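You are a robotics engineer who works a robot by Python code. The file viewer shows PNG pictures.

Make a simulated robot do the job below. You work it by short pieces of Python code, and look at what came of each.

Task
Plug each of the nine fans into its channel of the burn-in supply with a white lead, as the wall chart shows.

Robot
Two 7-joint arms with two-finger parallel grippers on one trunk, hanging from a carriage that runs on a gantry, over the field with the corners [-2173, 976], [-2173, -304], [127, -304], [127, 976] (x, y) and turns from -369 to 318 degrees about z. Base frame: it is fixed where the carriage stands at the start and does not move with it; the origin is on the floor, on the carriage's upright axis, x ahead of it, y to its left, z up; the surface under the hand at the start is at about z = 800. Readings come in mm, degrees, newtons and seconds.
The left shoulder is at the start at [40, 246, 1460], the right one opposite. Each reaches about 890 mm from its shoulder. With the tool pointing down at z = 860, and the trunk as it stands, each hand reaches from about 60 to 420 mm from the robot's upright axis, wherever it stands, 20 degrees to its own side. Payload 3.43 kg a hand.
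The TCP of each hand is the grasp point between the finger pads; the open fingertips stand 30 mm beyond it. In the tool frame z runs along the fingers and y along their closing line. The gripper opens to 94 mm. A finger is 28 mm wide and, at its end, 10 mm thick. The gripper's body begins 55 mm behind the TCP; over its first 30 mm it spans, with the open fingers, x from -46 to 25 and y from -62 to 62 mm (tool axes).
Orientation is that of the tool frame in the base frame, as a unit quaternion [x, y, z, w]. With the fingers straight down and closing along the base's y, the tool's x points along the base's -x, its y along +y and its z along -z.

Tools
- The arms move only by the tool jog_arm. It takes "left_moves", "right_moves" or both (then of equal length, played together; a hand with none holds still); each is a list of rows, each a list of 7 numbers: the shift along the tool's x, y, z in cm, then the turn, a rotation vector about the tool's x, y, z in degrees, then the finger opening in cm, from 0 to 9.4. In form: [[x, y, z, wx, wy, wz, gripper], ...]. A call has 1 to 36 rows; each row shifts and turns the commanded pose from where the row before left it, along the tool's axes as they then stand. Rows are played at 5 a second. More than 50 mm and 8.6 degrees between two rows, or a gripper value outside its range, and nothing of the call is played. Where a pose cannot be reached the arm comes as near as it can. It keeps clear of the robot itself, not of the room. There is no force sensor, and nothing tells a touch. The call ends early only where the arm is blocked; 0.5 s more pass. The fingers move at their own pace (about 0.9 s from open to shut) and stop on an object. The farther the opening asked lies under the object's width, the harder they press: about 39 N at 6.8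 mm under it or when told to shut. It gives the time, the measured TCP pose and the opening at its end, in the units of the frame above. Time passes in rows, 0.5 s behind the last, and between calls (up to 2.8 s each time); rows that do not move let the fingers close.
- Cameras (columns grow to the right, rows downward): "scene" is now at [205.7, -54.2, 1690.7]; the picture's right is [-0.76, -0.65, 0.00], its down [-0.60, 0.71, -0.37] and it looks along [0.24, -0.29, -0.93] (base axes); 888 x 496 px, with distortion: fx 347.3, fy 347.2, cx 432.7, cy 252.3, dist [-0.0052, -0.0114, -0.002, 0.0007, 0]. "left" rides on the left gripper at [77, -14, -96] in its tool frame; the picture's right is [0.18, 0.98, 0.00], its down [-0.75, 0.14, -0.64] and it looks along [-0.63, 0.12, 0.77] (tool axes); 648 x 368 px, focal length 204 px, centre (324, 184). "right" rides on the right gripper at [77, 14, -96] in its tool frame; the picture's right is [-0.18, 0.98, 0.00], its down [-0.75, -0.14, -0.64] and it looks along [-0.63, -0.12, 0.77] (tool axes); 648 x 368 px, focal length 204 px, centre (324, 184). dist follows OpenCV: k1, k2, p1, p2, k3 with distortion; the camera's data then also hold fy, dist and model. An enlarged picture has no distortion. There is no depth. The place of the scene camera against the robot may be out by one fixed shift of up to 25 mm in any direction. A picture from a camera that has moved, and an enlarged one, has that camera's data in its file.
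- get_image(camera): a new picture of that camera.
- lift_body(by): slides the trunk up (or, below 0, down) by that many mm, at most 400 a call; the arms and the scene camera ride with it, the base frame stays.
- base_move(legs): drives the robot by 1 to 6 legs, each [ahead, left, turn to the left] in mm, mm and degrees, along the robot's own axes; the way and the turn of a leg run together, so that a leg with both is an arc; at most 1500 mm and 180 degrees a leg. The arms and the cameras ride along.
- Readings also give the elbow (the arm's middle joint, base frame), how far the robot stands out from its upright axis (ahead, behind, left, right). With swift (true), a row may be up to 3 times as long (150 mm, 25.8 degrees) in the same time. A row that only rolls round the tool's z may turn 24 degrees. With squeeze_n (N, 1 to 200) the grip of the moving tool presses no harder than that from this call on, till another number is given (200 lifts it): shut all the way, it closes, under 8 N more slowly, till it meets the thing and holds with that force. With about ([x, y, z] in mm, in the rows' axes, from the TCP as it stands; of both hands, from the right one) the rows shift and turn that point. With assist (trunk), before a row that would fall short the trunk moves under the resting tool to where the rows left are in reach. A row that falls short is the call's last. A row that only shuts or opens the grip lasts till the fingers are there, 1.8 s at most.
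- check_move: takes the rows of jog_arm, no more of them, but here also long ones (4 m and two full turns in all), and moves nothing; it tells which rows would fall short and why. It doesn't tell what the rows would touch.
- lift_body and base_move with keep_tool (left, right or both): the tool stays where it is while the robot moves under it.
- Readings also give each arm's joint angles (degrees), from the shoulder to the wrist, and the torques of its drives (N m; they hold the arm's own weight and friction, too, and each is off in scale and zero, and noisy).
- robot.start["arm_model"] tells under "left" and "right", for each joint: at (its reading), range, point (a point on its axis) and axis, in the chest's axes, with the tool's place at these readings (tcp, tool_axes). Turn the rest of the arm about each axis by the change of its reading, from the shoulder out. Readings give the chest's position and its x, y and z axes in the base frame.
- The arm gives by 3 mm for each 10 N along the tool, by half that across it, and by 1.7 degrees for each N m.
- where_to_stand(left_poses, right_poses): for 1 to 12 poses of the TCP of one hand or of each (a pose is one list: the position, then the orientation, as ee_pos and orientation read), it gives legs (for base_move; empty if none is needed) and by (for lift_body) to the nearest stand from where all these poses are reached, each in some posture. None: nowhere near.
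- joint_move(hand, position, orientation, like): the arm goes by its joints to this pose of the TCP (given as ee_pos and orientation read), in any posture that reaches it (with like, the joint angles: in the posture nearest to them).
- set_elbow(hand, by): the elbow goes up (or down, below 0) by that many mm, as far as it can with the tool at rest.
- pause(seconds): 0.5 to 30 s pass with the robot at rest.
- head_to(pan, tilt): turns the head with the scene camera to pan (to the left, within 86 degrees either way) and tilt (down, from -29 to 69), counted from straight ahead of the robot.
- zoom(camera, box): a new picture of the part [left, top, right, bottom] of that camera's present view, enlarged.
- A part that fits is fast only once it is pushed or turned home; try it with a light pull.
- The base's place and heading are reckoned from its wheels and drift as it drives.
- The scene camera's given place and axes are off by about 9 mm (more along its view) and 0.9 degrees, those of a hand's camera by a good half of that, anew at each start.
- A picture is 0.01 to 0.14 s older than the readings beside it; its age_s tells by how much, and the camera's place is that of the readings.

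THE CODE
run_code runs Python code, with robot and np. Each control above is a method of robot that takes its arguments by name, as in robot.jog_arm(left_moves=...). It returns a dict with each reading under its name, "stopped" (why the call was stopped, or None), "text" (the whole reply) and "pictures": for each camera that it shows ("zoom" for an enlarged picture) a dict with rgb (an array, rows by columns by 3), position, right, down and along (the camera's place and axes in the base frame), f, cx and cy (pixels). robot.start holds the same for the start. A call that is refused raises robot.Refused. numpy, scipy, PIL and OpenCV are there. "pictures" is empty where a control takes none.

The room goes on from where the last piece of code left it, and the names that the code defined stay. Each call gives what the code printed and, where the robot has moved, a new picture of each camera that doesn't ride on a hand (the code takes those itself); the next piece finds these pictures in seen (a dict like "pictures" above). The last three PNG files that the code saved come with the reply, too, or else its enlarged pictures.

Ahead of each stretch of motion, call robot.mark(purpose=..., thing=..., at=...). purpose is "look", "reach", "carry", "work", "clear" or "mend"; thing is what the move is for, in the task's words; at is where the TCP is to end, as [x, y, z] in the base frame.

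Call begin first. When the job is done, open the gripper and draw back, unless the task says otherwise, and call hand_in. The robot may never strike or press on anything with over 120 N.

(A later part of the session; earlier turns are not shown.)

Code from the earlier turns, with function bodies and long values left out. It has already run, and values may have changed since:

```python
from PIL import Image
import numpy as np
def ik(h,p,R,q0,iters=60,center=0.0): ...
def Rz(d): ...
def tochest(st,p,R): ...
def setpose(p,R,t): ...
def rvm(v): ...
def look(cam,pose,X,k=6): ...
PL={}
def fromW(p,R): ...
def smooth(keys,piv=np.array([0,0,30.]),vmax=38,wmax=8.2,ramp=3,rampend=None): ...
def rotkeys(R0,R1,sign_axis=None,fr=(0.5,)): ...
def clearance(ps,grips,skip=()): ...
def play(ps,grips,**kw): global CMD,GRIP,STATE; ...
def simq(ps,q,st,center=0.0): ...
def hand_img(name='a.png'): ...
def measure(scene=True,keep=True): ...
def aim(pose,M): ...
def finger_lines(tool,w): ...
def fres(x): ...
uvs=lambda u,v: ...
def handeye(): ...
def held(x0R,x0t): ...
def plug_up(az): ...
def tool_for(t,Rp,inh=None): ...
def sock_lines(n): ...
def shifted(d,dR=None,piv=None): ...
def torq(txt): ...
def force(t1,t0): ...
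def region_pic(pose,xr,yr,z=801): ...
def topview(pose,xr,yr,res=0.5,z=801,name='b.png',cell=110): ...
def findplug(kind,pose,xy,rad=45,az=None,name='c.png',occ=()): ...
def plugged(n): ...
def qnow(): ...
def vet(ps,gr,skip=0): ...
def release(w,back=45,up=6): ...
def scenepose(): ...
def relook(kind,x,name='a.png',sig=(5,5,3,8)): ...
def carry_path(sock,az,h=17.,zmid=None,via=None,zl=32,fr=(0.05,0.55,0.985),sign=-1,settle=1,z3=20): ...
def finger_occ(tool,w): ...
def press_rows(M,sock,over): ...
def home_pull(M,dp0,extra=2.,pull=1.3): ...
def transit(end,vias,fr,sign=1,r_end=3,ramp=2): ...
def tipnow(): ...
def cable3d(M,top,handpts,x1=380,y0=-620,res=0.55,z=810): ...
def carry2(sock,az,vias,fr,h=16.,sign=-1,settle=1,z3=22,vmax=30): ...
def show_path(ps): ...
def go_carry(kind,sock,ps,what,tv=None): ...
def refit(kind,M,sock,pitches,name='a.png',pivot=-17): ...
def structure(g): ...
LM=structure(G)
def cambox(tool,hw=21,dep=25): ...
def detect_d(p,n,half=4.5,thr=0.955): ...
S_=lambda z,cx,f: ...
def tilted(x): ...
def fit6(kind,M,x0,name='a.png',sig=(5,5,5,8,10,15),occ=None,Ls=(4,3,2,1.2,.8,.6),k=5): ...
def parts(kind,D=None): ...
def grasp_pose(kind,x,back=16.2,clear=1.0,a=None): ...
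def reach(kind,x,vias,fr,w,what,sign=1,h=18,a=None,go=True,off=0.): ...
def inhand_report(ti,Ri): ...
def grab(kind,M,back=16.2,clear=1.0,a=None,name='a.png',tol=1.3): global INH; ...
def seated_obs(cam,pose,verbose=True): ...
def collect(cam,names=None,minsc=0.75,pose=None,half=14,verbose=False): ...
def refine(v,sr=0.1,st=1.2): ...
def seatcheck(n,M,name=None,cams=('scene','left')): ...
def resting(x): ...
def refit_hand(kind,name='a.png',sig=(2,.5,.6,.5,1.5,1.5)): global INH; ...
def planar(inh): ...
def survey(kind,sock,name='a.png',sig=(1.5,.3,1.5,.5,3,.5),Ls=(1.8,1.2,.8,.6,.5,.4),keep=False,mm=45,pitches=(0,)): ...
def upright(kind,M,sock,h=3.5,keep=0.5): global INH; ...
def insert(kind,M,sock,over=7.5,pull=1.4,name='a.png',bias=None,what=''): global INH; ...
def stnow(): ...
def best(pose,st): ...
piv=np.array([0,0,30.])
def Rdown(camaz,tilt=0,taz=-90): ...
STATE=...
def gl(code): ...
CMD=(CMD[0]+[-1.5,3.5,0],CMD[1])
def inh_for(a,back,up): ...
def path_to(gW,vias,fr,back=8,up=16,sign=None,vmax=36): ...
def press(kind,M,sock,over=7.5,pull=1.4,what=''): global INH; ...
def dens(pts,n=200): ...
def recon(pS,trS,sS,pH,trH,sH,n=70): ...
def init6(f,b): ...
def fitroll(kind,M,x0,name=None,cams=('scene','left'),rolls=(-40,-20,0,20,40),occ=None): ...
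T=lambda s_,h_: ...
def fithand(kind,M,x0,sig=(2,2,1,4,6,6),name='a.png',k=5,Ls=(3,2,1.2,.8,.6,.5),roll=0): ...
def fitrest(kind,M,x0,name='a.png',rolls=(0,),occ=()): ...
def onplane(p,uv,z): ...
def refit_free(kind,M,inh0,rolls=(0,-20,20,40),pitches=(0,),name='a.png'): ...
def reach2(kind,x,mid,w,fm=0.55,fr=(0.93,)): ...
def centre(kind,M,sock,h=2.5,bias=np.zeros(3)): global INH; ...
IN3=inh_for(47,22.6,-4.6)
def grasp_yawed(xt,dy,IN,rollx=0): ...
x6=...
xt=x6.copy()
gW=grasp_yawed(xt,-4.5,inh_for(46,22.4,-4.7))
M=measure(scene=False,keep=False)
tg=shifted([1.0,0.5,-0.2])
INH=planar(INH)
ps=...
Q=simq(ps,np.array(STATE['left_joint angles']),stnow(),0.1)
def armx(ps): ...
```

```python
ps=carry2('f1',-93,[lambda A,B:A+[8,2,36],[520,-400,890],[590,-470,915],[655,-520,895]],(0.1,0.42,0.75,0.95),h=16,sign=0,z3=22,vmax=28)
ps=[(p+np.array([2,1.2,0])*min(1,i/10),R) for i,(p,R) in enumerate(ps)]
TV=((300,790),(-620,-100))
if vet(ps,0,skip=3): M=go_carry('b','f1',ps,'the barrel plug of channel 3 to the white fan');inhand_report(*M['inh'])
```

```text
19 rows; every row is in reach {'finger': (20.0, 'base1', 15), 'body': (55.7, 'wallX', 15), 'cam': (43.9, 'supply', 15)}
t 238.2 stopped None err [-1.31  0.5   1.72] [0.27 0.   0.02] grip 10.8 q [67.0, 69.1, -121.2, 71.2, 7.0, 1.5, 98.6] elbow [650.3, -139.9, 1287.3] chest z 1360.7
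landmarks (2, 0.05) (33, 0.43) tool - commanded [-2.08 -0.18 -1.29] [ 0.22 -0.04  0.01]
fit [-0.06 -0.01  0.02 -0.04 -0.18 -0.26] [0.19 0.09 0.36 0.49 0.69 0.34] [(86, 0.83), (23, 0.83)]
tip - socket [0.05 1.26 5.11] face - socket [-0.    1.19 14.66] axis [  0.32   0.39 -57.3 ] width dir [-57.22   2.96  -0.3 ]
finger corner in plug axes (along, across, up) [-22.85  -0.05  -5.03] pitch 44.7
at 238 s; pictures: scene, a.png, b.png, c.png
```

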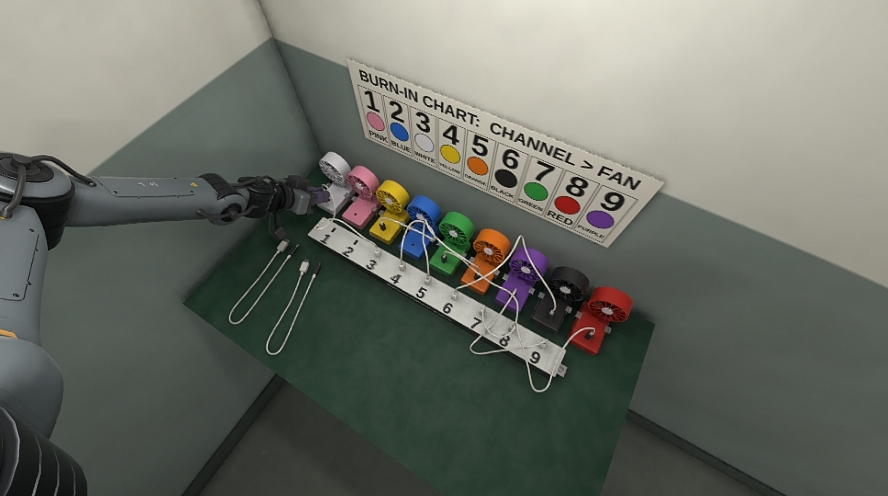

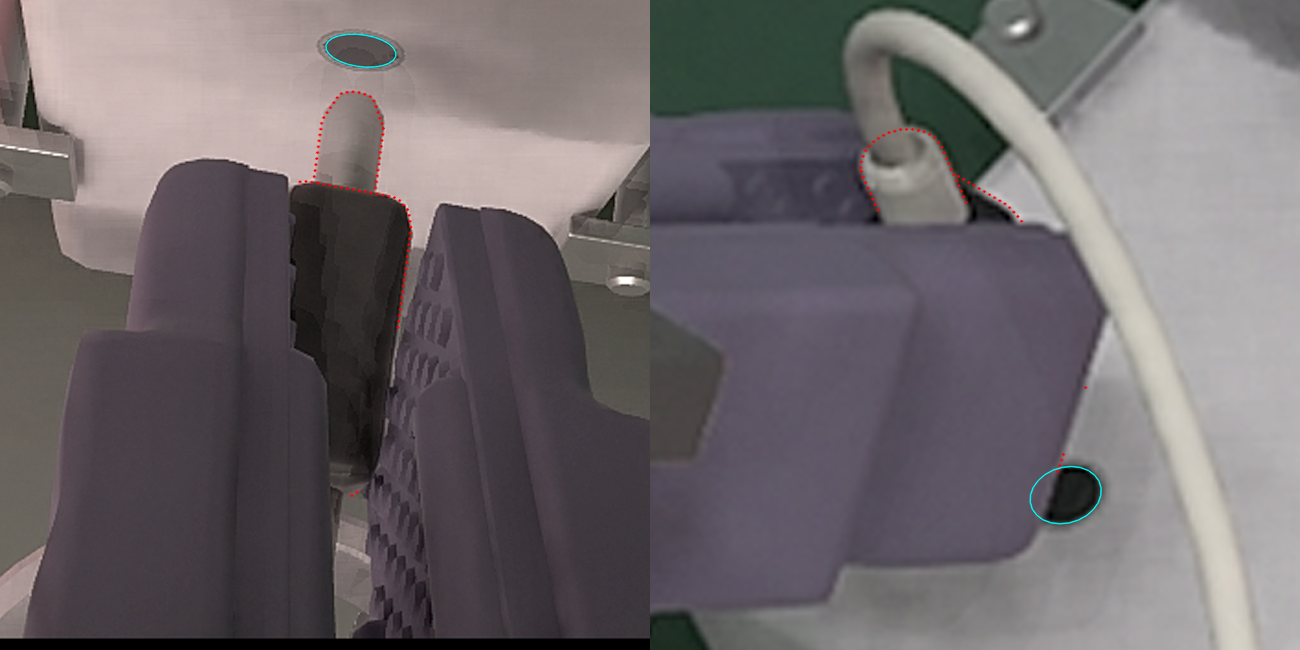

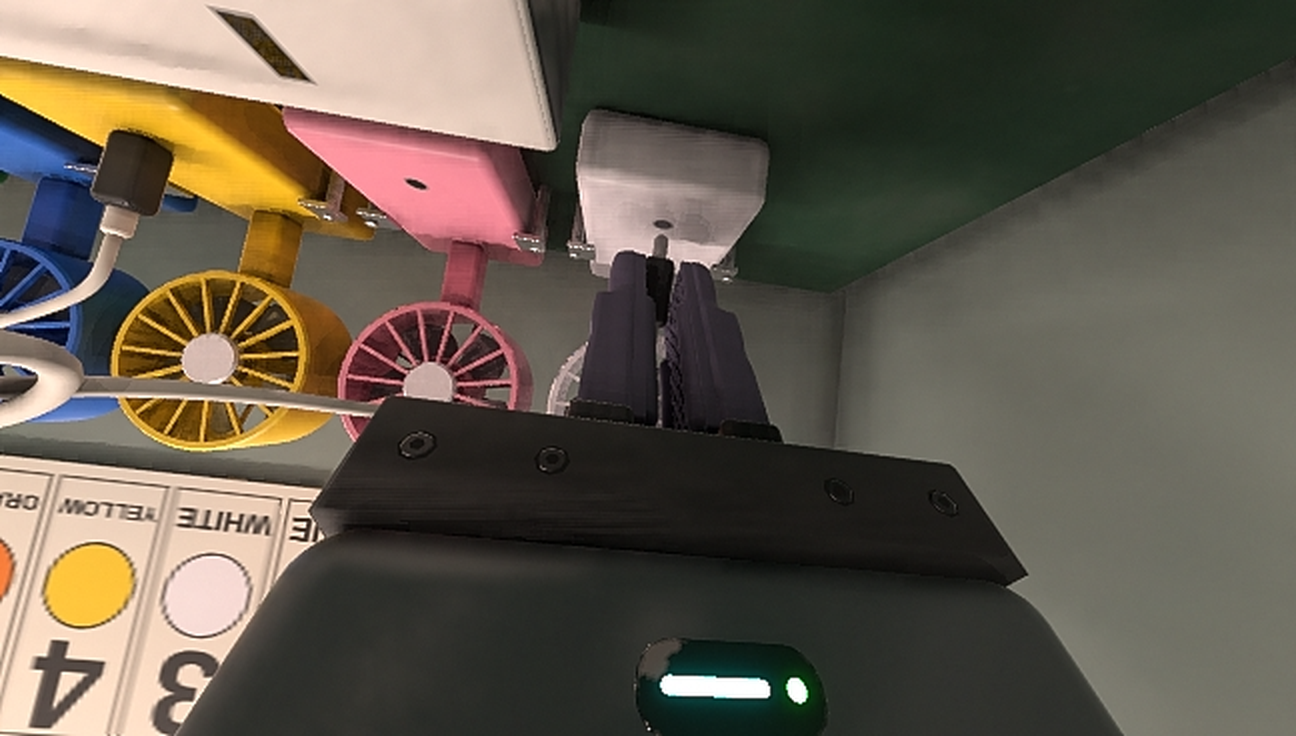

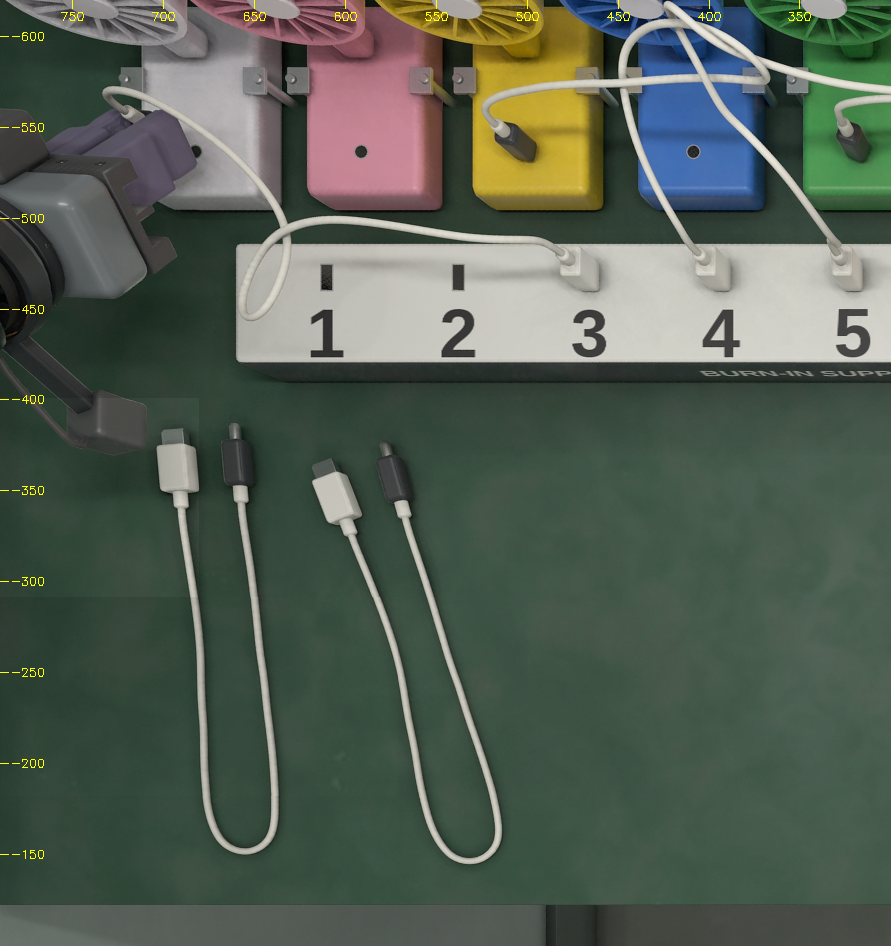

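```python
fw=Rz(-93)[:,0]
M=insert('b',M,'f1',over=7.5,bias=-0.35*fw+[0,0,0.15],what='barrel plug into the white fan');inhand_report(*M['inh'])
```

```text
t 240.2 stopped None err [-1.77  0.11 -1.37] [ 0.37 -0.11 -0.03] grip 10.8 q [64.2, 67.1, -120.2, 68.3, 8.2, 1.8, 99.4] elbow [645.5, -149.2, 1277.4] chest z 1360.3
force [-0.9   0.09  2.89]
seated f3 [ 0.58  1.04 -0.85] [(298, 0.47)]
landmarks (2, 0.05) (33, 0.44) tool - commanded [-2.05 -0.52 -2.54] [ 0.4  -0.15  0.03]
fit [-0.08 -0.    0.01  0.02 -0.02  0.  ] [0.23 0.11 0.5  0.5  1.18 0.45] [(45, 0.91), (20, 0.8)]
tip - socket [ 0.14  0.17 -9.25] face - socket [0.07 0.07 0.3 ] axis [  0.42   0.59 -57.3 ] width dir [-57.22   2.95  -0.39]
give [ 0.04 -0.33 -1.25]
finger corner in plug axes (along, across, up) [-22.78  -0.05  -5.04] pitch 44.7
at 240 s; pictures: scene, a.png
```

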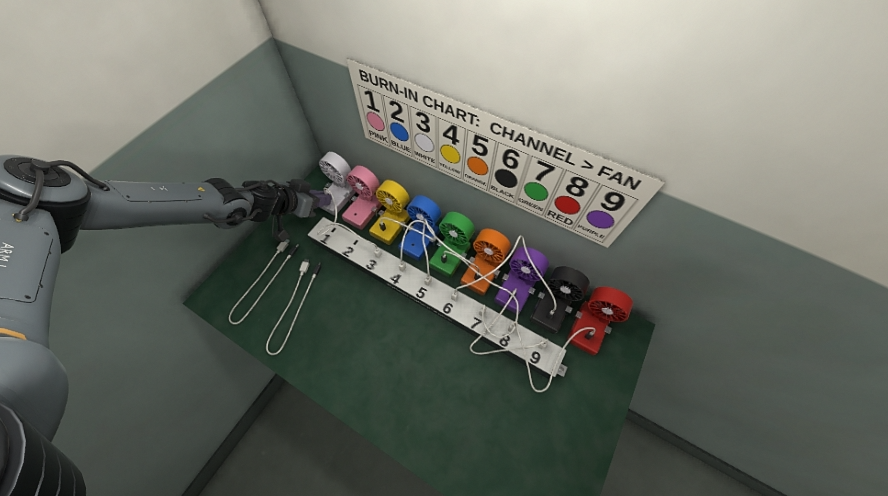

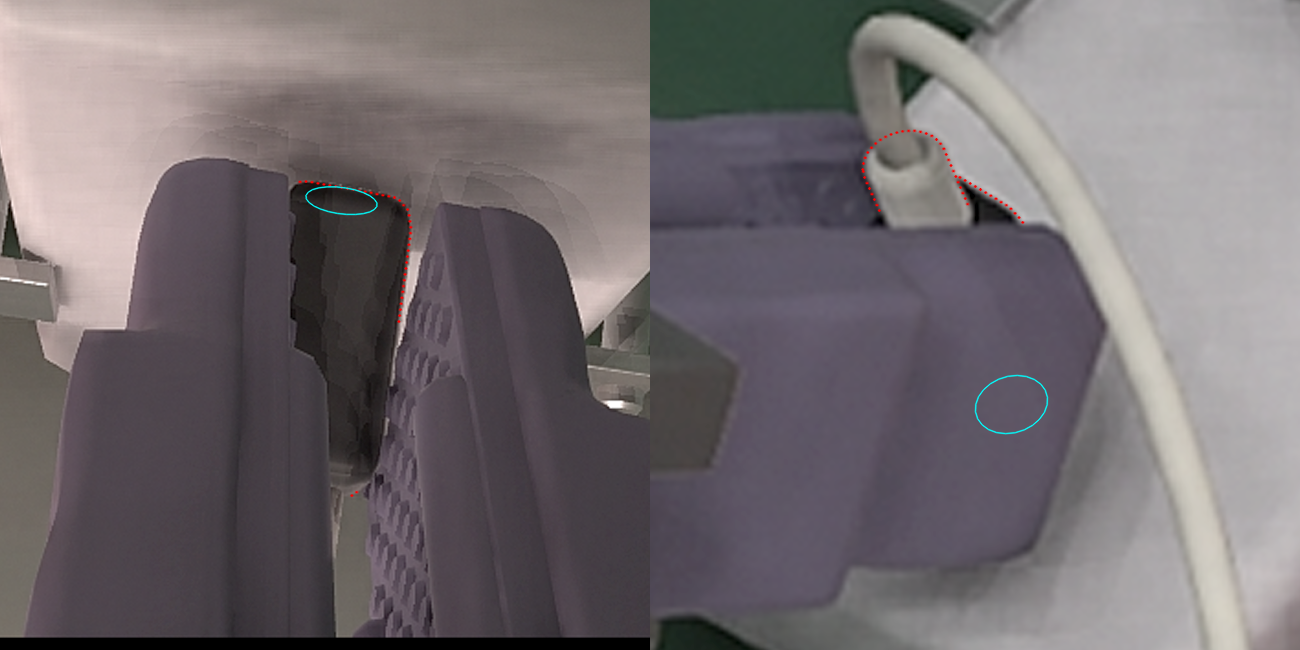

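```python
release(20,back=95,up=22);plugged('f1')
M=measure(keep=False);seatcheck('f1',M,'a.png');hand_img('b.png')
pS=look('scene',M['scene'],np.array([520,-490,880.]),4.5);Image.fromarray(pS['rgb']).resize((1332,747),Image.LANCZOS).save('c.png')
pH=setpose(robot.get_image(camera='left')['pictures']['left'],*M['left'])
```

```text
t 242.1 stopped None err [ 0.25 -0.86 -1.16] [-0.1  -0.44  0.2 ] grip 19.8 q [73.4, 88.5, -116.4, 92.7, -2.5, -2.4, 88.6] elbow [682.6, -44.7, 1333.6] chest z 1360.7
landmarks (2, 0.07) (33, 0.45) tool - commanded [-1.24 -1.12 -2.82] [-0.06 -0.41  0.16]
seat f1 [-0.16 -0.01  0.37 -0.45  0.04 -1.13] sd z 0.15 [(62, 0.77), (142, 0.84)]
at 242 s; pictures: scene, a.png, b.png, c.png
```

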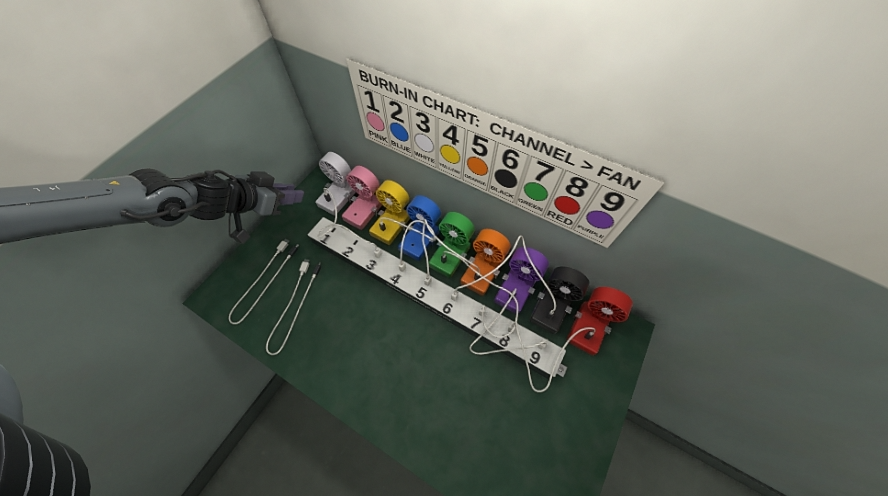

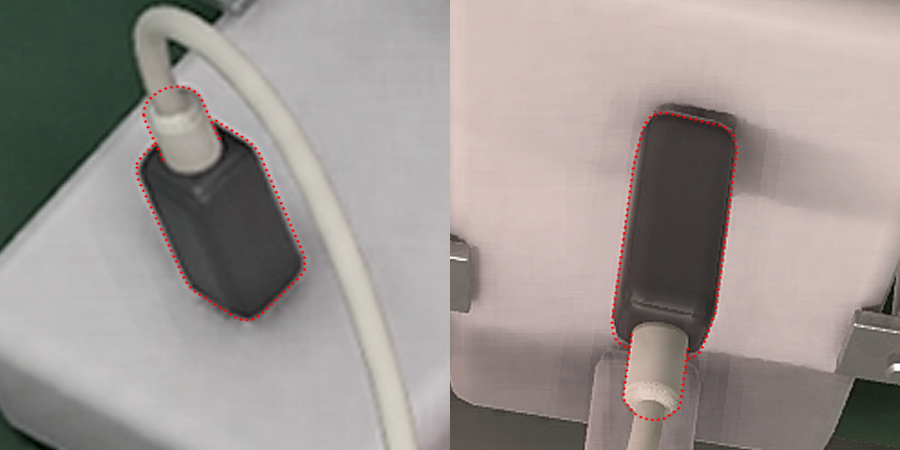

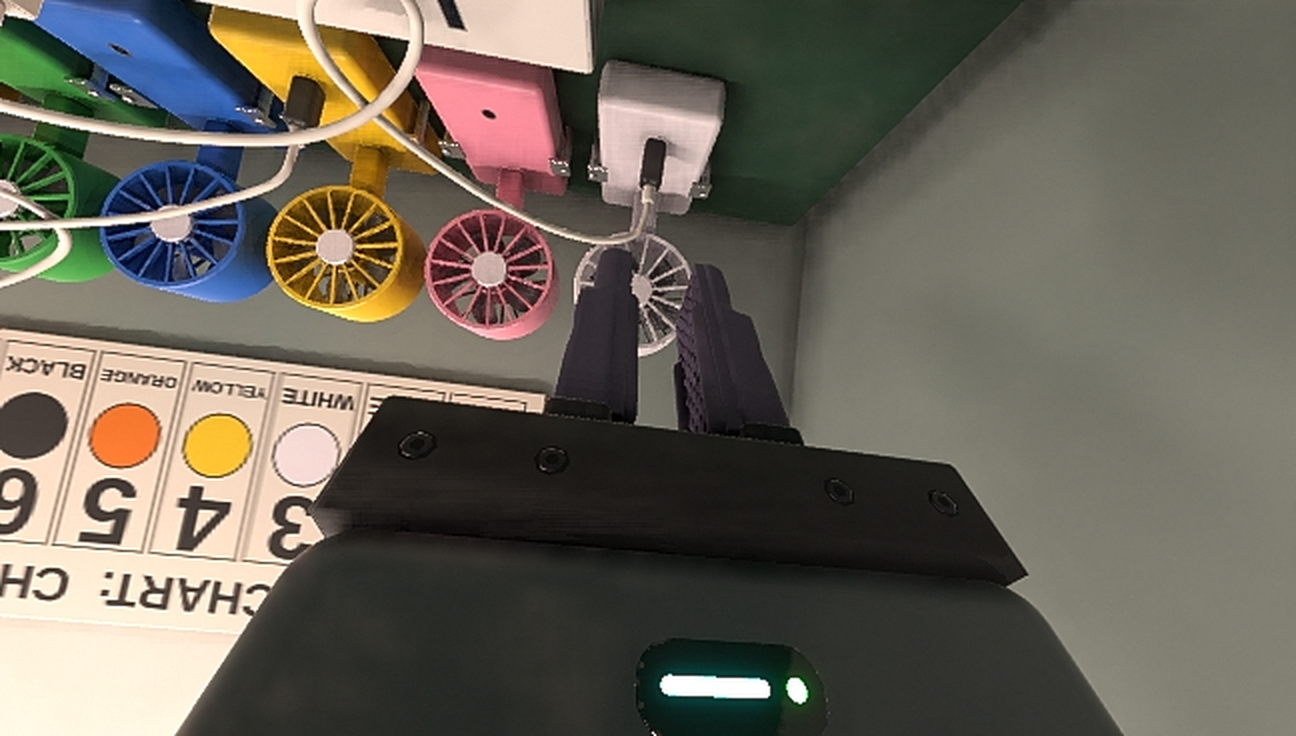

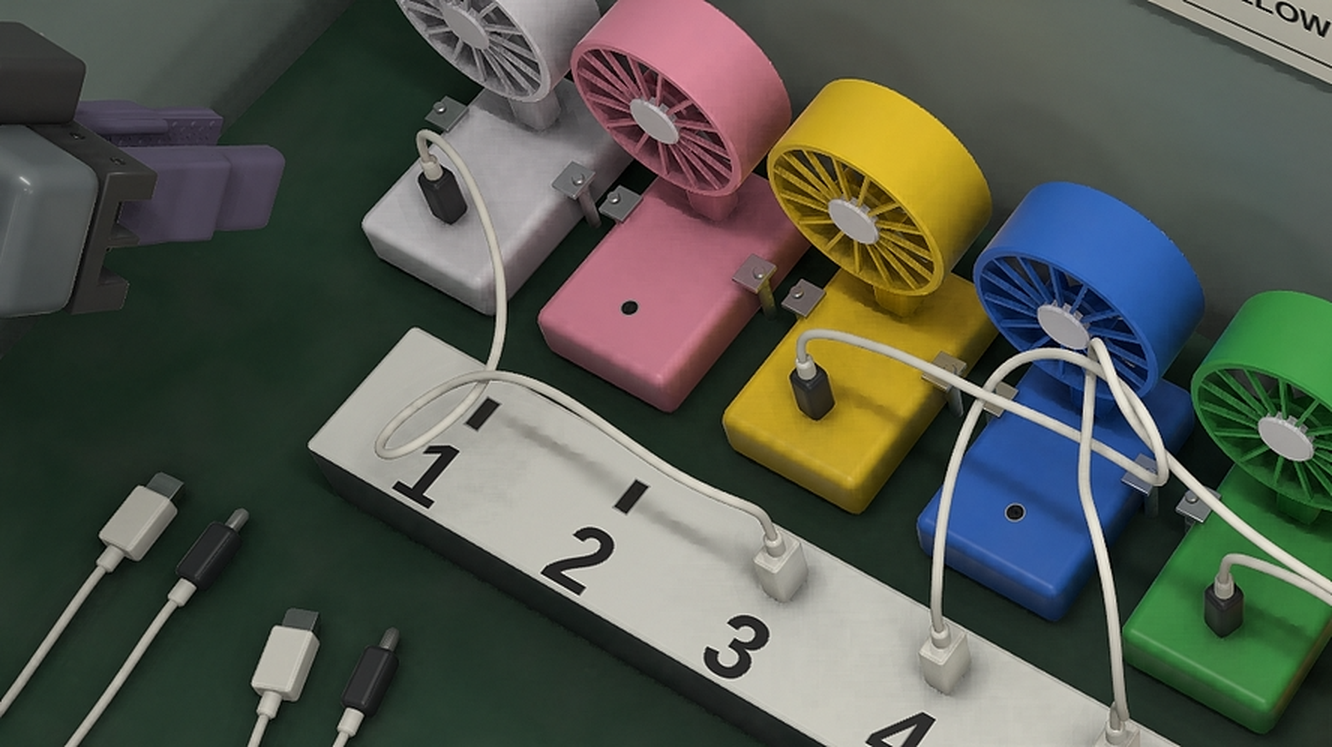

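```python
L3s=[(735,503),(690,482),(640,452),(590,415),(540,388),(492,376),(450,385),(410,412),(383,440),(388,455),(420,445),(460,415),(487,375),(499,320),(495,255),(475,190),(450,150),(430,135)]
L3h=[(0,105),(80,122),(170,135),(260,140),(330,130),(380,103),(412,62),(415,15),(395,-20),(340,-25),(308,5),(310,45),(345,88),(380,120),(440,168),(510,212),(575,237),(615,240),(640,228)]
K3,e3=recon(pS,L3s,1.5,pH,L3h,2,n=48);print(np.c_[K3,e3][::2].round().astype(int).tolist())
for n_ in('f1','f3','f5','f6','f7','f8','f9'):
    try: seatcheck(n_,M,cams=('scene',))
    except Exception as ex: print(n_,ex)
Image.fromarray(np.zeros((8,8,3),np.uint8)).save('z.png')
```

```text
[[463, -455, 892, 7], [473, -452, 897, 3], [484, -451, 900, 0], [496, -451, 901, 0], [510, -453, 900, 0], [524, -456, 898, 0], [539, -457, 895, 0], [554, -457, 892, 0], [571, -455, 885, 0], [585, -450, 876, 0], [596, -442, 867, 0], [601, -431, 865, 0], [595, -418, 867, 0], [581, -422, 875, 0], [575, -433, 879, 0], [574, -445, 878, 0], [577, -458, 878, 0], [582, -471, 879, 0], [590, -482, 881, 0], [599, -493, 883, 1], [610, -503, 884, 0], [622, -513, 885, 0], [637, -522, 884, 0], [654, -529, 881, 0]]
seat f1 [ 0.02  0.02  0.26 -0.24 -0.04 -0.49] sd z 0.52 [(61, 0.8)]
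seat f3 [ 0.03  0.    1.38 -0.51  0.   -0.16] sd z 0.67 [(59, 0.47)]
seat f5 [ 0.12  0.04  0.96 -0.92  0.44 -0.01] sd z 0.82 [(57, 0.74)]
seat f6 [-0.07 -0.01 -0.27  0.02  0.05  0.1 ] sd z 1.08 [(56, 0.38)]
seat f7 [-0.01 -0.02  0.8  -0.3  -0.01 -0.07] sd z 1.04 [(61, 0.48)]
seat f8 [ 0.01  0.   -0.2   0.07 -0.15  0.2 ] sd z 1.27 [(63, 0.43)]
seat f9 [ 0.1  -0.08  0.46  0.1   1.57 -0.56] sd z 0.72 [(67, 0.73)]
at 242 s; pictures: z.png
```

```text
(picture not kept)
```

```python
xu=findplug('u',M['scene'],PL[('u',2)][:2],rad=10,az=PL[('u',2)][3],name='a.png')
ps=reach('u',xu,[[632,-405,915],lambda B:B+[3,-2,32]],(0.36,0.96),27,'',go=False);Q=simq(ps,np.array(STATE['left_joint angles']),stnow(),0.1);print(Q.round()[::3]);print(armx(ps))
print([(p+R@piv).round().astype(int).tolist() for p,R in ps]);print([int((p+R@[102,-14,-100])[0]) for p,R in ps])
```

```text
found u [ 615.36 -359.94  800.3   -68.89] 4.64 [(104, 0.92)]
23 rows; every row is in reach {'finger': (19.0, 'table', 22), 'body': (33.4, 'table', 22), 'cam': (94.0, 'wallX', 5)}
[[  63.   89. -106.   94.   -4.   -4.   84.    0.]
 [  47.   91.  -90.  103.   -6.  -15.   61.    0.]
 [  36.   91.  -82.  109.   -4.  -26.   38.    0.]
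 [  27.   90.  -78.  112.    3.  -35.   11.    0.]
 [  19.   88.  -77.  113.   16.  -41.  -20.    0.]
 [  10.   84.  -76.  112.   34.  -42.  -55.    0.]
 [   4.   78.  -76.  107.   48.  -38.  -87.    0.]
 [   1.   70.  -74.   97.   53.  -32. -104.    0.]]
[690. 684. 685. 685. 685. 685. 685. 685. 685. 685. 684. 684. 683. 683. 681. 680. 677. 675. 671. 668. 660. 655. 655.]
[[677, -456, 929], [669, -447, 928], [660, -439, 927], [652, -431, 925], [645, -424, 922], [639, -417, 920], [635, -410, 917], [632, -404, 915], [630, -399, 912], [628, -393, 910], [626, -388, 907], [625, -383, 904], [624, -378, 900], [623, -373, 897], [622, -368, 892], [621, -364, 888], [620, -361, 882], [619, -357, 876], [618, -355, 869], [616, -353, 861], [614, -351, 840], [613, -351, 828], [613, -351, 828]]
[677, 680, 682, 684, 686, 688, 689, 691, 693, 693, 691, 688, 684, 678, 671, 662, 652, 641, 629, 617, 607, 603, 603]
at 242 s; pictures: scene, a.png
```

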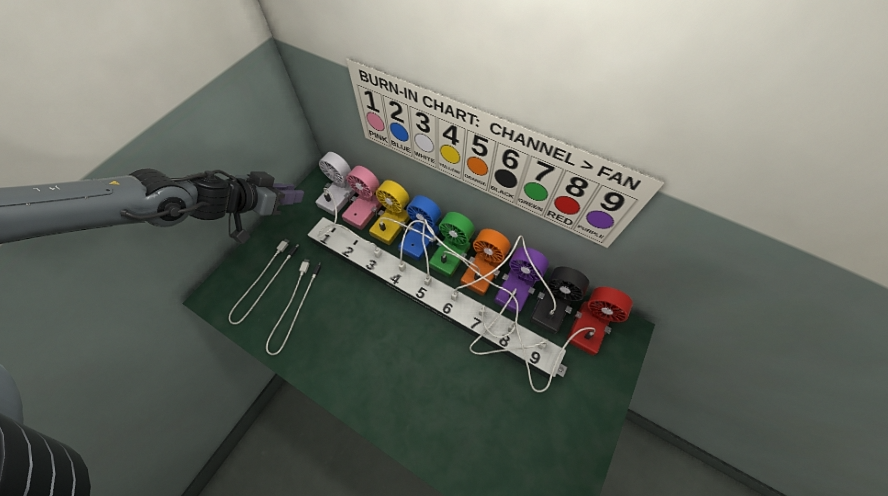

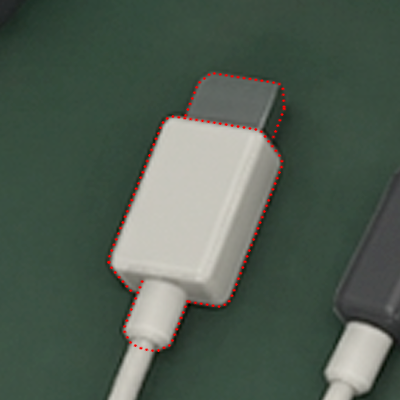

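```python
M=reach('u',xu,[[632,-405,915],lambda B:B+[4,-1,32]],(0.36,0.96),27,'the USB plug of the lead for channel 2')
```

```text
23 rows; every row is in reach {'finger': (19.0, 'table', 22), 'body': (33.4, 'table', 22), 'cam': (94.1, 'wallX', 5)}
t 246.9 stopped None err [-1.86  1.1   0.77] [ 0.08 -0.17 -0.41] grip 26.7 q [37.5, 70.1, -121.8, 96.5, 60.9, -40.0, -94.9] elbow [654.4, -86.8, 1235.2] chest z 1357.9
landmarks (18, 1.26) (33, 0.39) tool - commanded [-2.24  0.19 -0.34] [ 0.3  -0.19 -0.18]
hand camera [ 615.3  -359.29  801.35  -68.97] [0.08 0.33 0.57 0.21] [(138, 0.93)] shift [-0.07  0.65  1.05 -0.09]
at 247 s; pictures: scene, a.png
```

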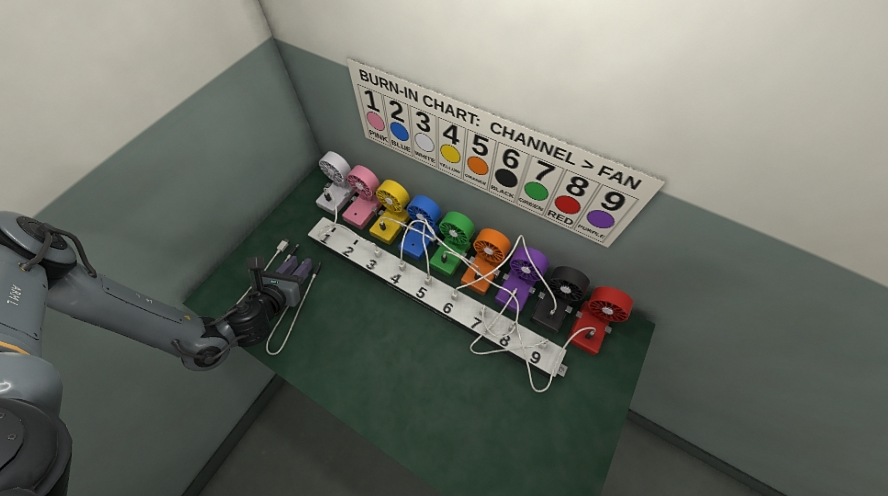

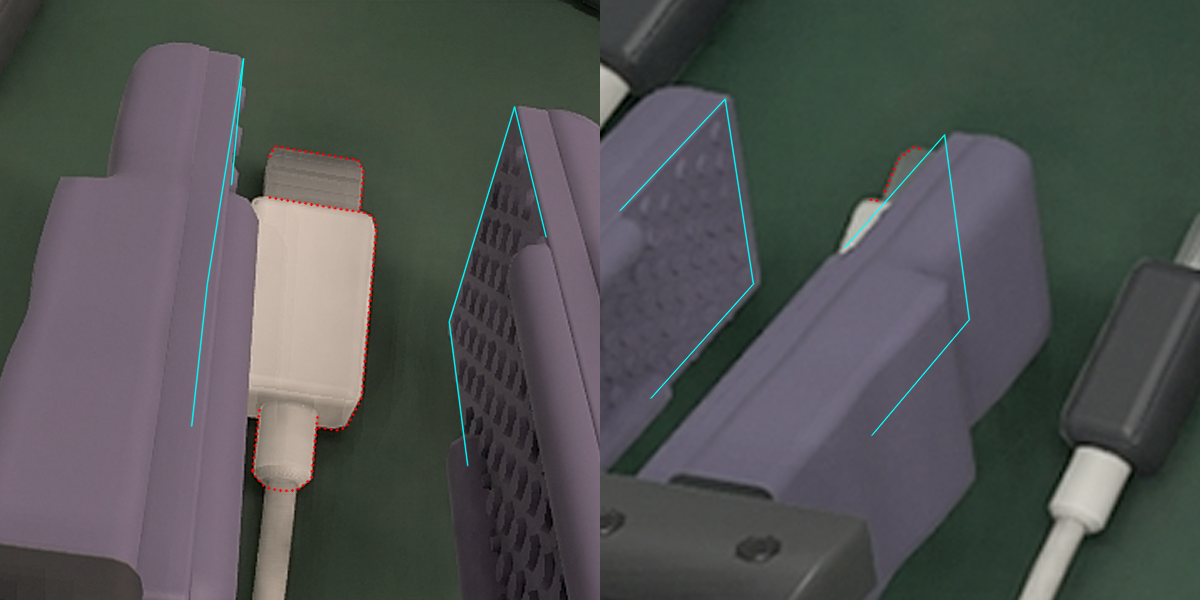

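```python
M['x'][2]=800.8
grab('u',M,back=16.5,name='a.png');INH=planar(INH)
def carry3(sock,az,vias,fr,h=16.,sign=-1,vmax=26,off=(0.6,1.8,0.6)):
    end=fromW(*tool_for(LM[sock]+[0,0,h]+np.array(off),plug_up(az)));pv=INH[0]
    A=CMD[0]+CMD[1]@pv;B=end[0]+end[1]@pv;vs=[np.array(v(A,B) if callable(v) else v,float) for v in vias]
    Rs=rotkeys(CMD[1],end[1],np.array([0,0,sign*1.]),tuple(fr))
    return smooth([CMD]+[(X-R@pv,R) for X,R in zip(vs,Rs)]+[end],piv=pv,vmax=vmax,wmax=8.4,ramp=2,rampend=3)+[end]
ps=carry3('c2',180,[lambda A,B:A+[-6,2,30],lambda A,B:[572,-366,858],lambda A,B:[532,-396,862],lambda A,B:B+[0,30,3]],(0.08,0.5,0.92,0.995),h=15)
show_path(ps)
if vet(ps,0,skip=2) and 14<STATE['left_grip_width']<15.6: M=go_carry('u','c2',ps,'the USB plug to channel 2');inhand_report(*M['inh'])
```

```text
t 247.8 stopped None err [-0.88  0.54  1.03] [ 0.43 -0.26 -0.18] grip 26.7 q [35.9, 67.8, -121.5, 92.6, 60.7, -39.7, -92.7] elbow [646.1, -90.5, 1225.1] chest z 1357.9
landmarks (13, 1.25) None tool - commanded [-2.03  0.11  0.76] [ 0.71 -0.28 -0.22]
left to go [-0.25 -0.13 -0.42] [0.06 0.2  0.33 0.16] [(206, 0.93)]
t 248.6 stopped None err [-1.18  0.54  1.03] [ 0.47 -0.26  0.31] grip 14.9 q [35.8, 67.7, -121.4, 92.8, 60.8, -40.3, -92.6] elbow [645.0, -87.3, 1223.6] chest z 1357.9
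landmarks (13, 1.28) None tool - commanded [-2.38  0.01  0.75] [ 0.73 -0.25  0.25]
in hand [ 0.02 -0.16  0.01 -0.04  0.58 -0.65] [(100, 0.92)] [-1.68  0.16 42.28]
finger corner in plug axes (along, across, up) [-16.53   0.03  -4.16] pitch 29.8
[[617, -358, 815], [612, -357, 834], [607, -358, 841], [600, -359, 847], [593, -360, 851], [585, -362, 855], [577, -364, 857], [570, -367, 858], [562, -370, 859], [554, -374, 860], [546, -379, 861], [539, -385, 862], [534, -393, 862], [529, -409, 860], [527, -432, 856], [527, -449, 854], [527, -457, 853], [527, -457, 853]]
18 rows; every row is in reach {'finger': (18.7, 'supply', 14), 'body': (49.8, 'head2', 15), 'cam': (68.2, 'plug_f1', 15)}
t 252.6 stopped None err [-2.62  0.61  0.89] [ 0.11 -0.34 -0.03] grip 14.9 q [66.8, 56.5, -96.8, 57.5, -59.7, 32.3, 3.1] elbow [611.6, -206.7, 1270.3] chest z 1356.2
landmarks (7, 1.01) (29, 0.46) tool - commanded [-1.19 -2.25  0.32] [ 0.32 -0.17  0.04]
fit [ 0.66 -0.09 -0.91  0.02 -0.13 -0.19] [0.11 0.06 0.15 0.48 0.54 0.21] [(103, 0.62), (69, 0.62)]
tip - socket [-1.32 -0.36  5.89] face - socket [-1.37 -0.38 15.19] axis [  0.3    0.13 -57.3 ] width dir [-0.02 57.3   0.13]
finger corner in plug axes (along, across, up) [-17.2    0.06  -3.23] pitch 29.9
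at 253 s; pictures: scene, a.png, b.png, c.png
```

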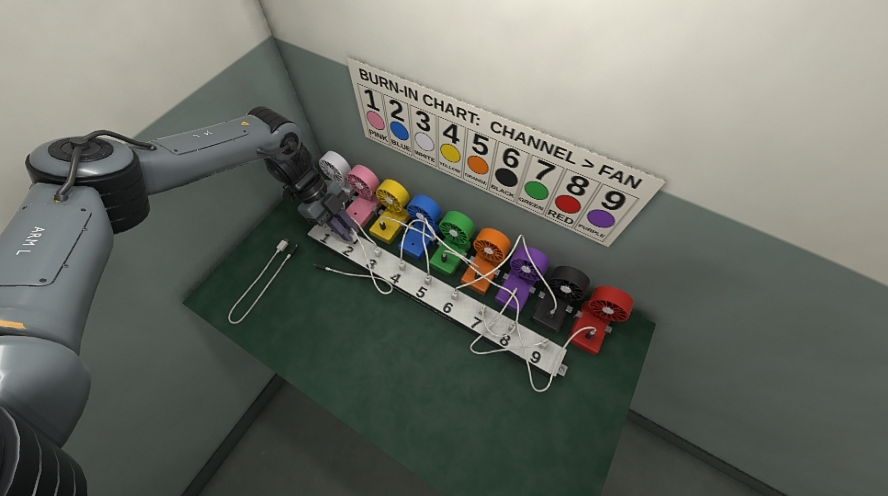

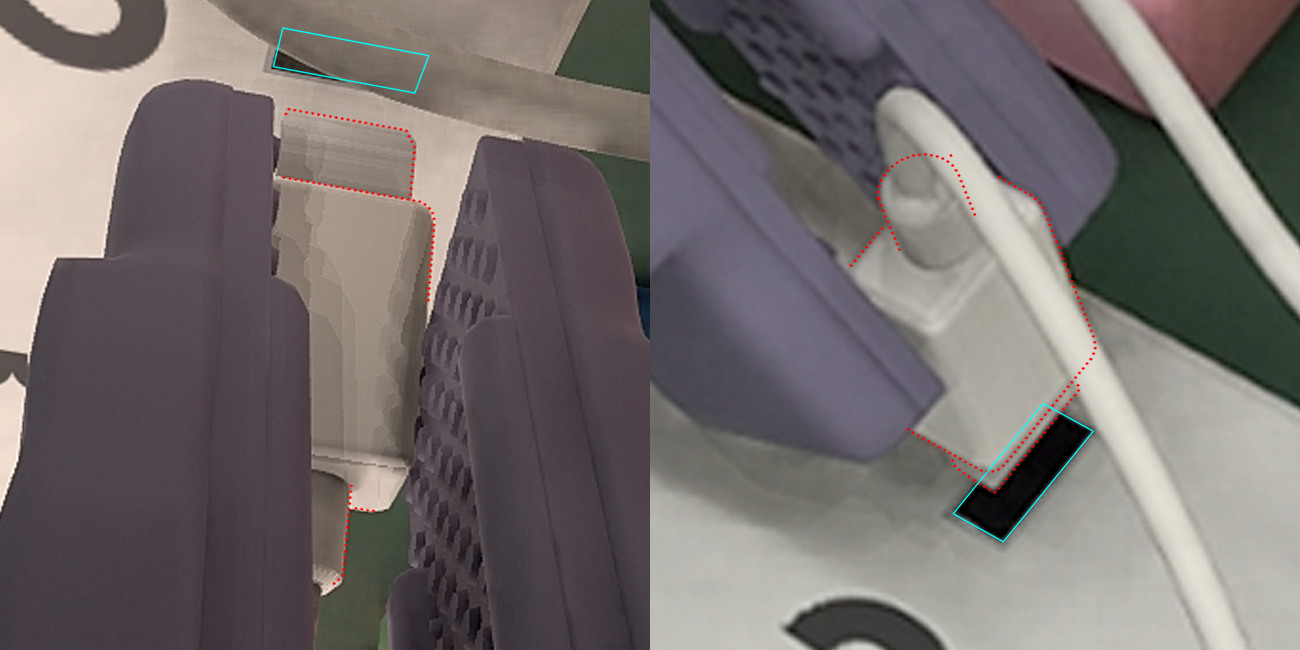

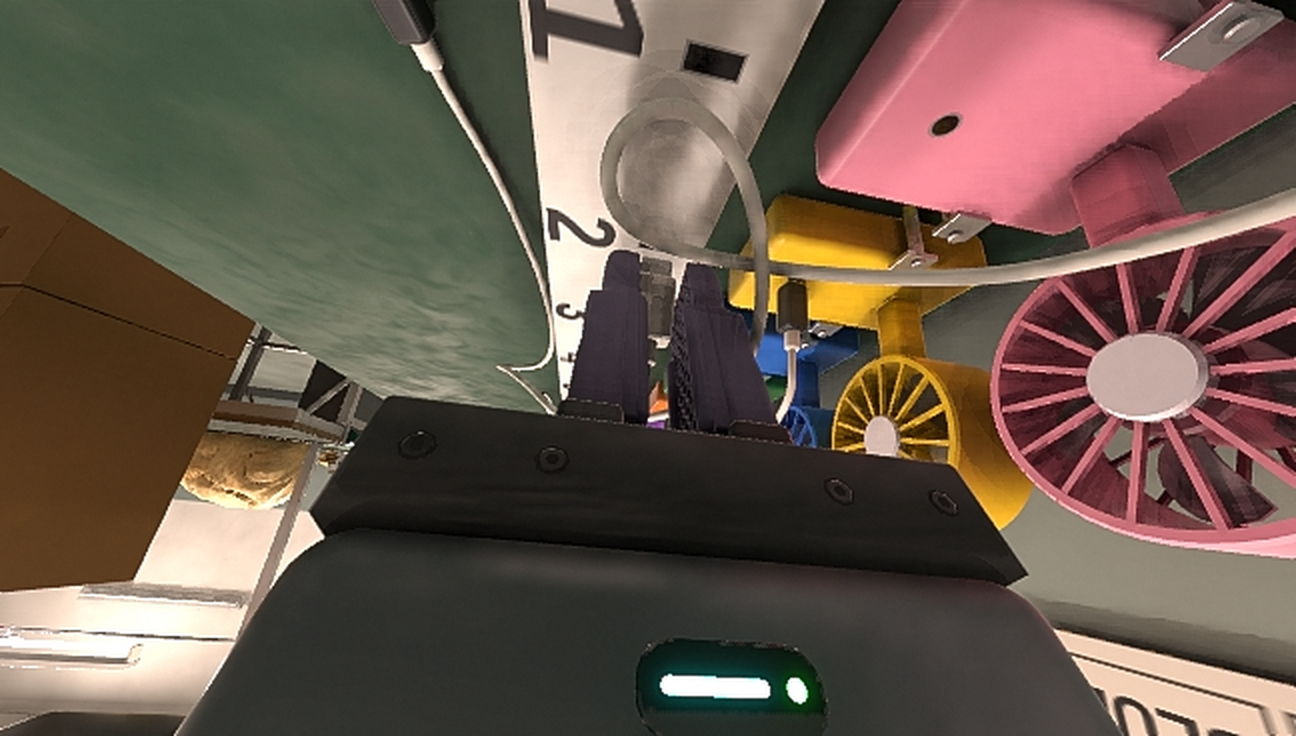

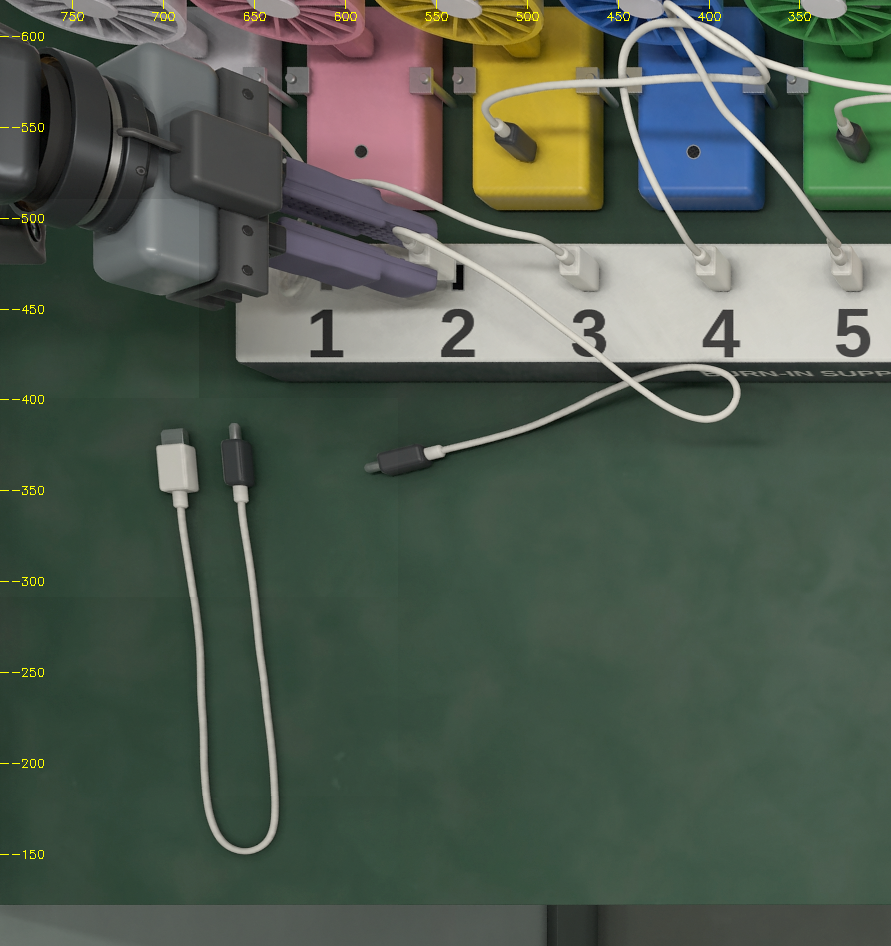

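```python
M=insert('u',M,'c2',over=7.5,what='USB plug into channel 2');inhand_report(*M['inh']);hand_img('b.png')
```

```text
t 254.6 stopped None err [-2.84 -1.15  0.18] [ 0.11 -0.34 -0.03] grip 14.9 q [65.3, 54.8, -97.1, 54.7, -58.5, 33.1, 2.2] elbow [604.5, -211.5, 1260.1] chest z 1355.9
force [0.28 1.54 1.07]
landmarks (7, 0.44) (29, 0.39) tool - commanded [-1.71 -2.33 -1.16] [ 0.36 -0.39  0.1 ]
fit [-0.19  0.16  0.24  0.03 -0.21  0.14] [0.19 0.07 0.23 0.48 0.87 0.24] [(68, 0.9), (54, 0.59)]
tip - socket [-0.04  0.13 -9.29] face - socket [-0.16  0.08  0.01] axis [  0.73   0.31 -57.29] width dir [-0.06 57.3   0.31]
give [-0.52 -0.08 -1.48]
finger corner in plug axes (along, across, up) [-17.04  -0.08  -3.43] pitch 30.1
at 255 s; pictures: scene, a.png, b.png
```

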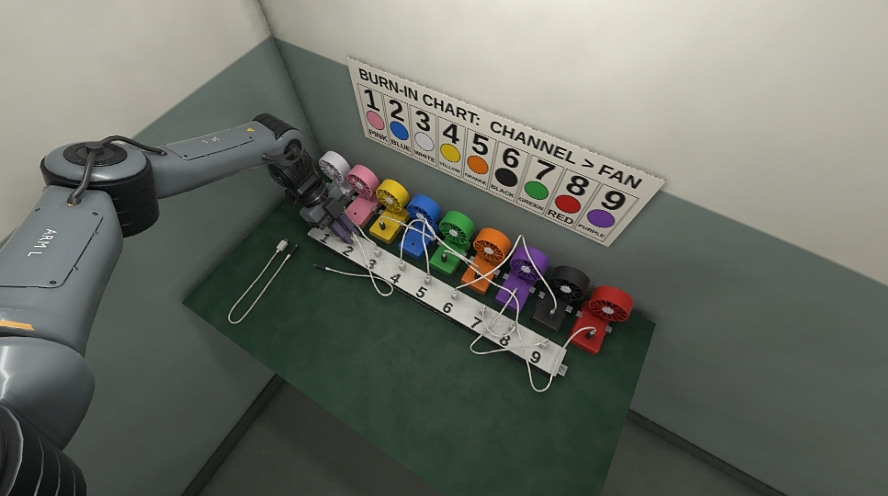

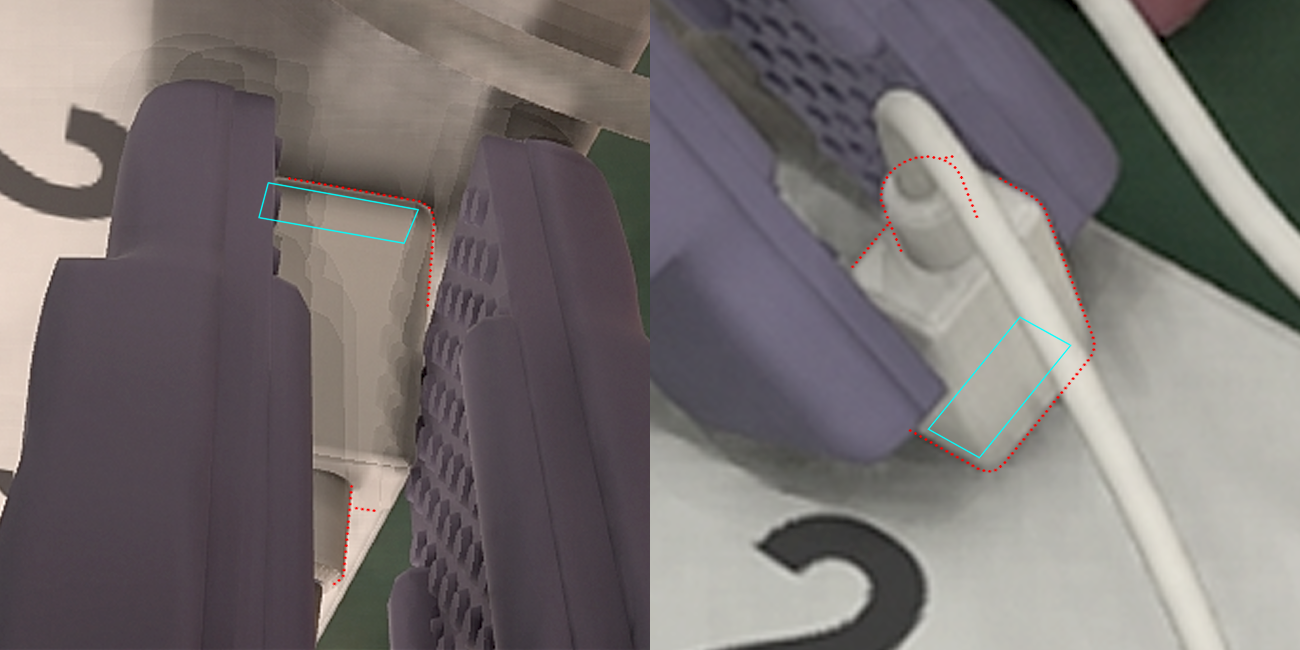

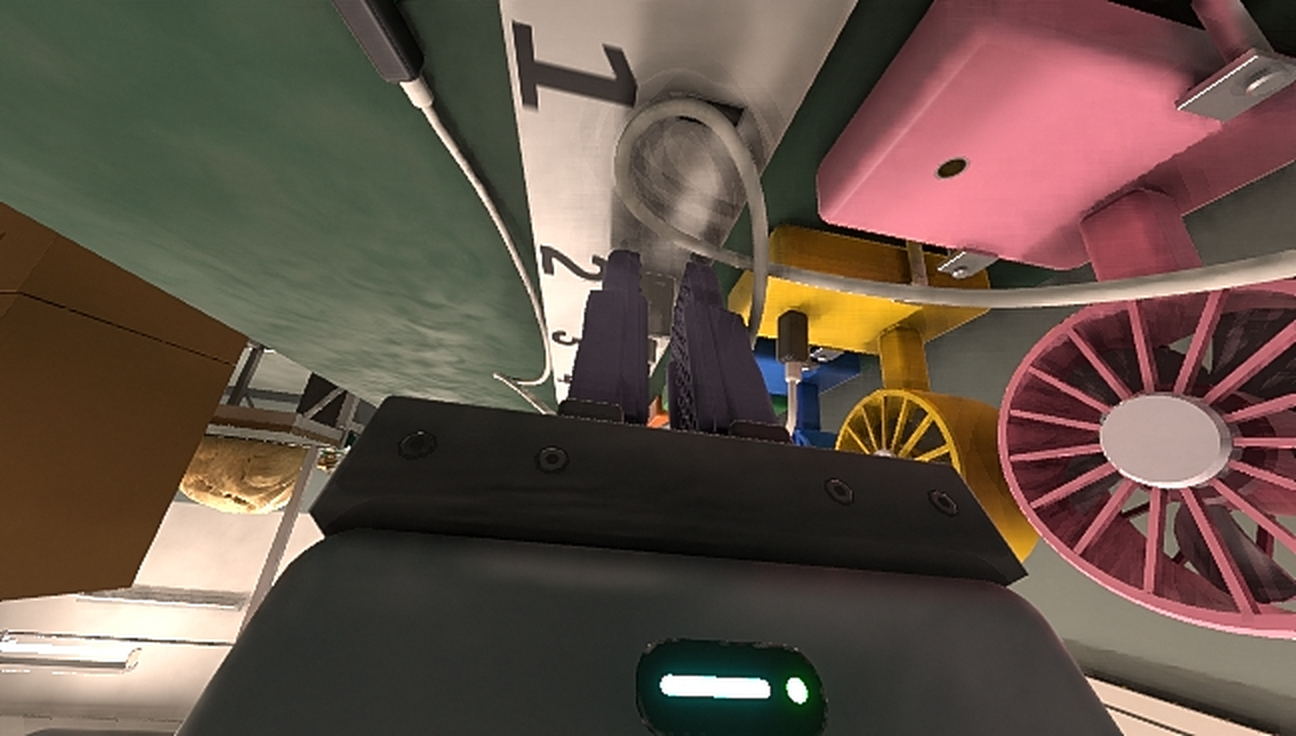

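```python
M0=M;x2b,im=fitroll('b',M,np.array([584,-366,801,12,2,0.]),name='a.png',rolls=(-20,0,20));print(x2b)
release(24,back=60,up=8);plugged('c2')
M=measure(keep=False);hand_img('b.png')
pS=look('scene',M['scene'],np.array([440,-480,880.]),4.5);Image.fromarray(pS['rgb']).resize((1332,747),Image.LANCZOS).save('c.png')
```

```text
162 [ 584.9 -366.5  801.2   14.    -0.1   -8.5] [(89, 0.91), (250, 0.81)]
   171 [ 585.  -366.5  801.3   14.    -0.1   -1.8] [(88, 0.94), (251, 0.88)]
   169 [ 585.  -366.5  801.2   14.    -0.1   -1.2] [(88, 0.93), (251, 0.87)]
[ 585.   -366.46  801.26   14.     -0.14   -1.77]
t 256.5 stopped None err [-2.04  0.05  1.5 ] [ 0.11 -0.45 -0.03] grip 23.5 q [72.4, 59.4, -97.8, 56.6, -66.5, 34.2, -1.2] elbow [619.5, -200.6, 1292.3] chest z 1356.2
landmarks (10, 1.53) (31, 0.42) tool - commanded [-0.1  -2.69 -0.98] [ 0.4  -0.42  0.09]
at 257 s; pictures: scene, a.png, b.png, c.png
```

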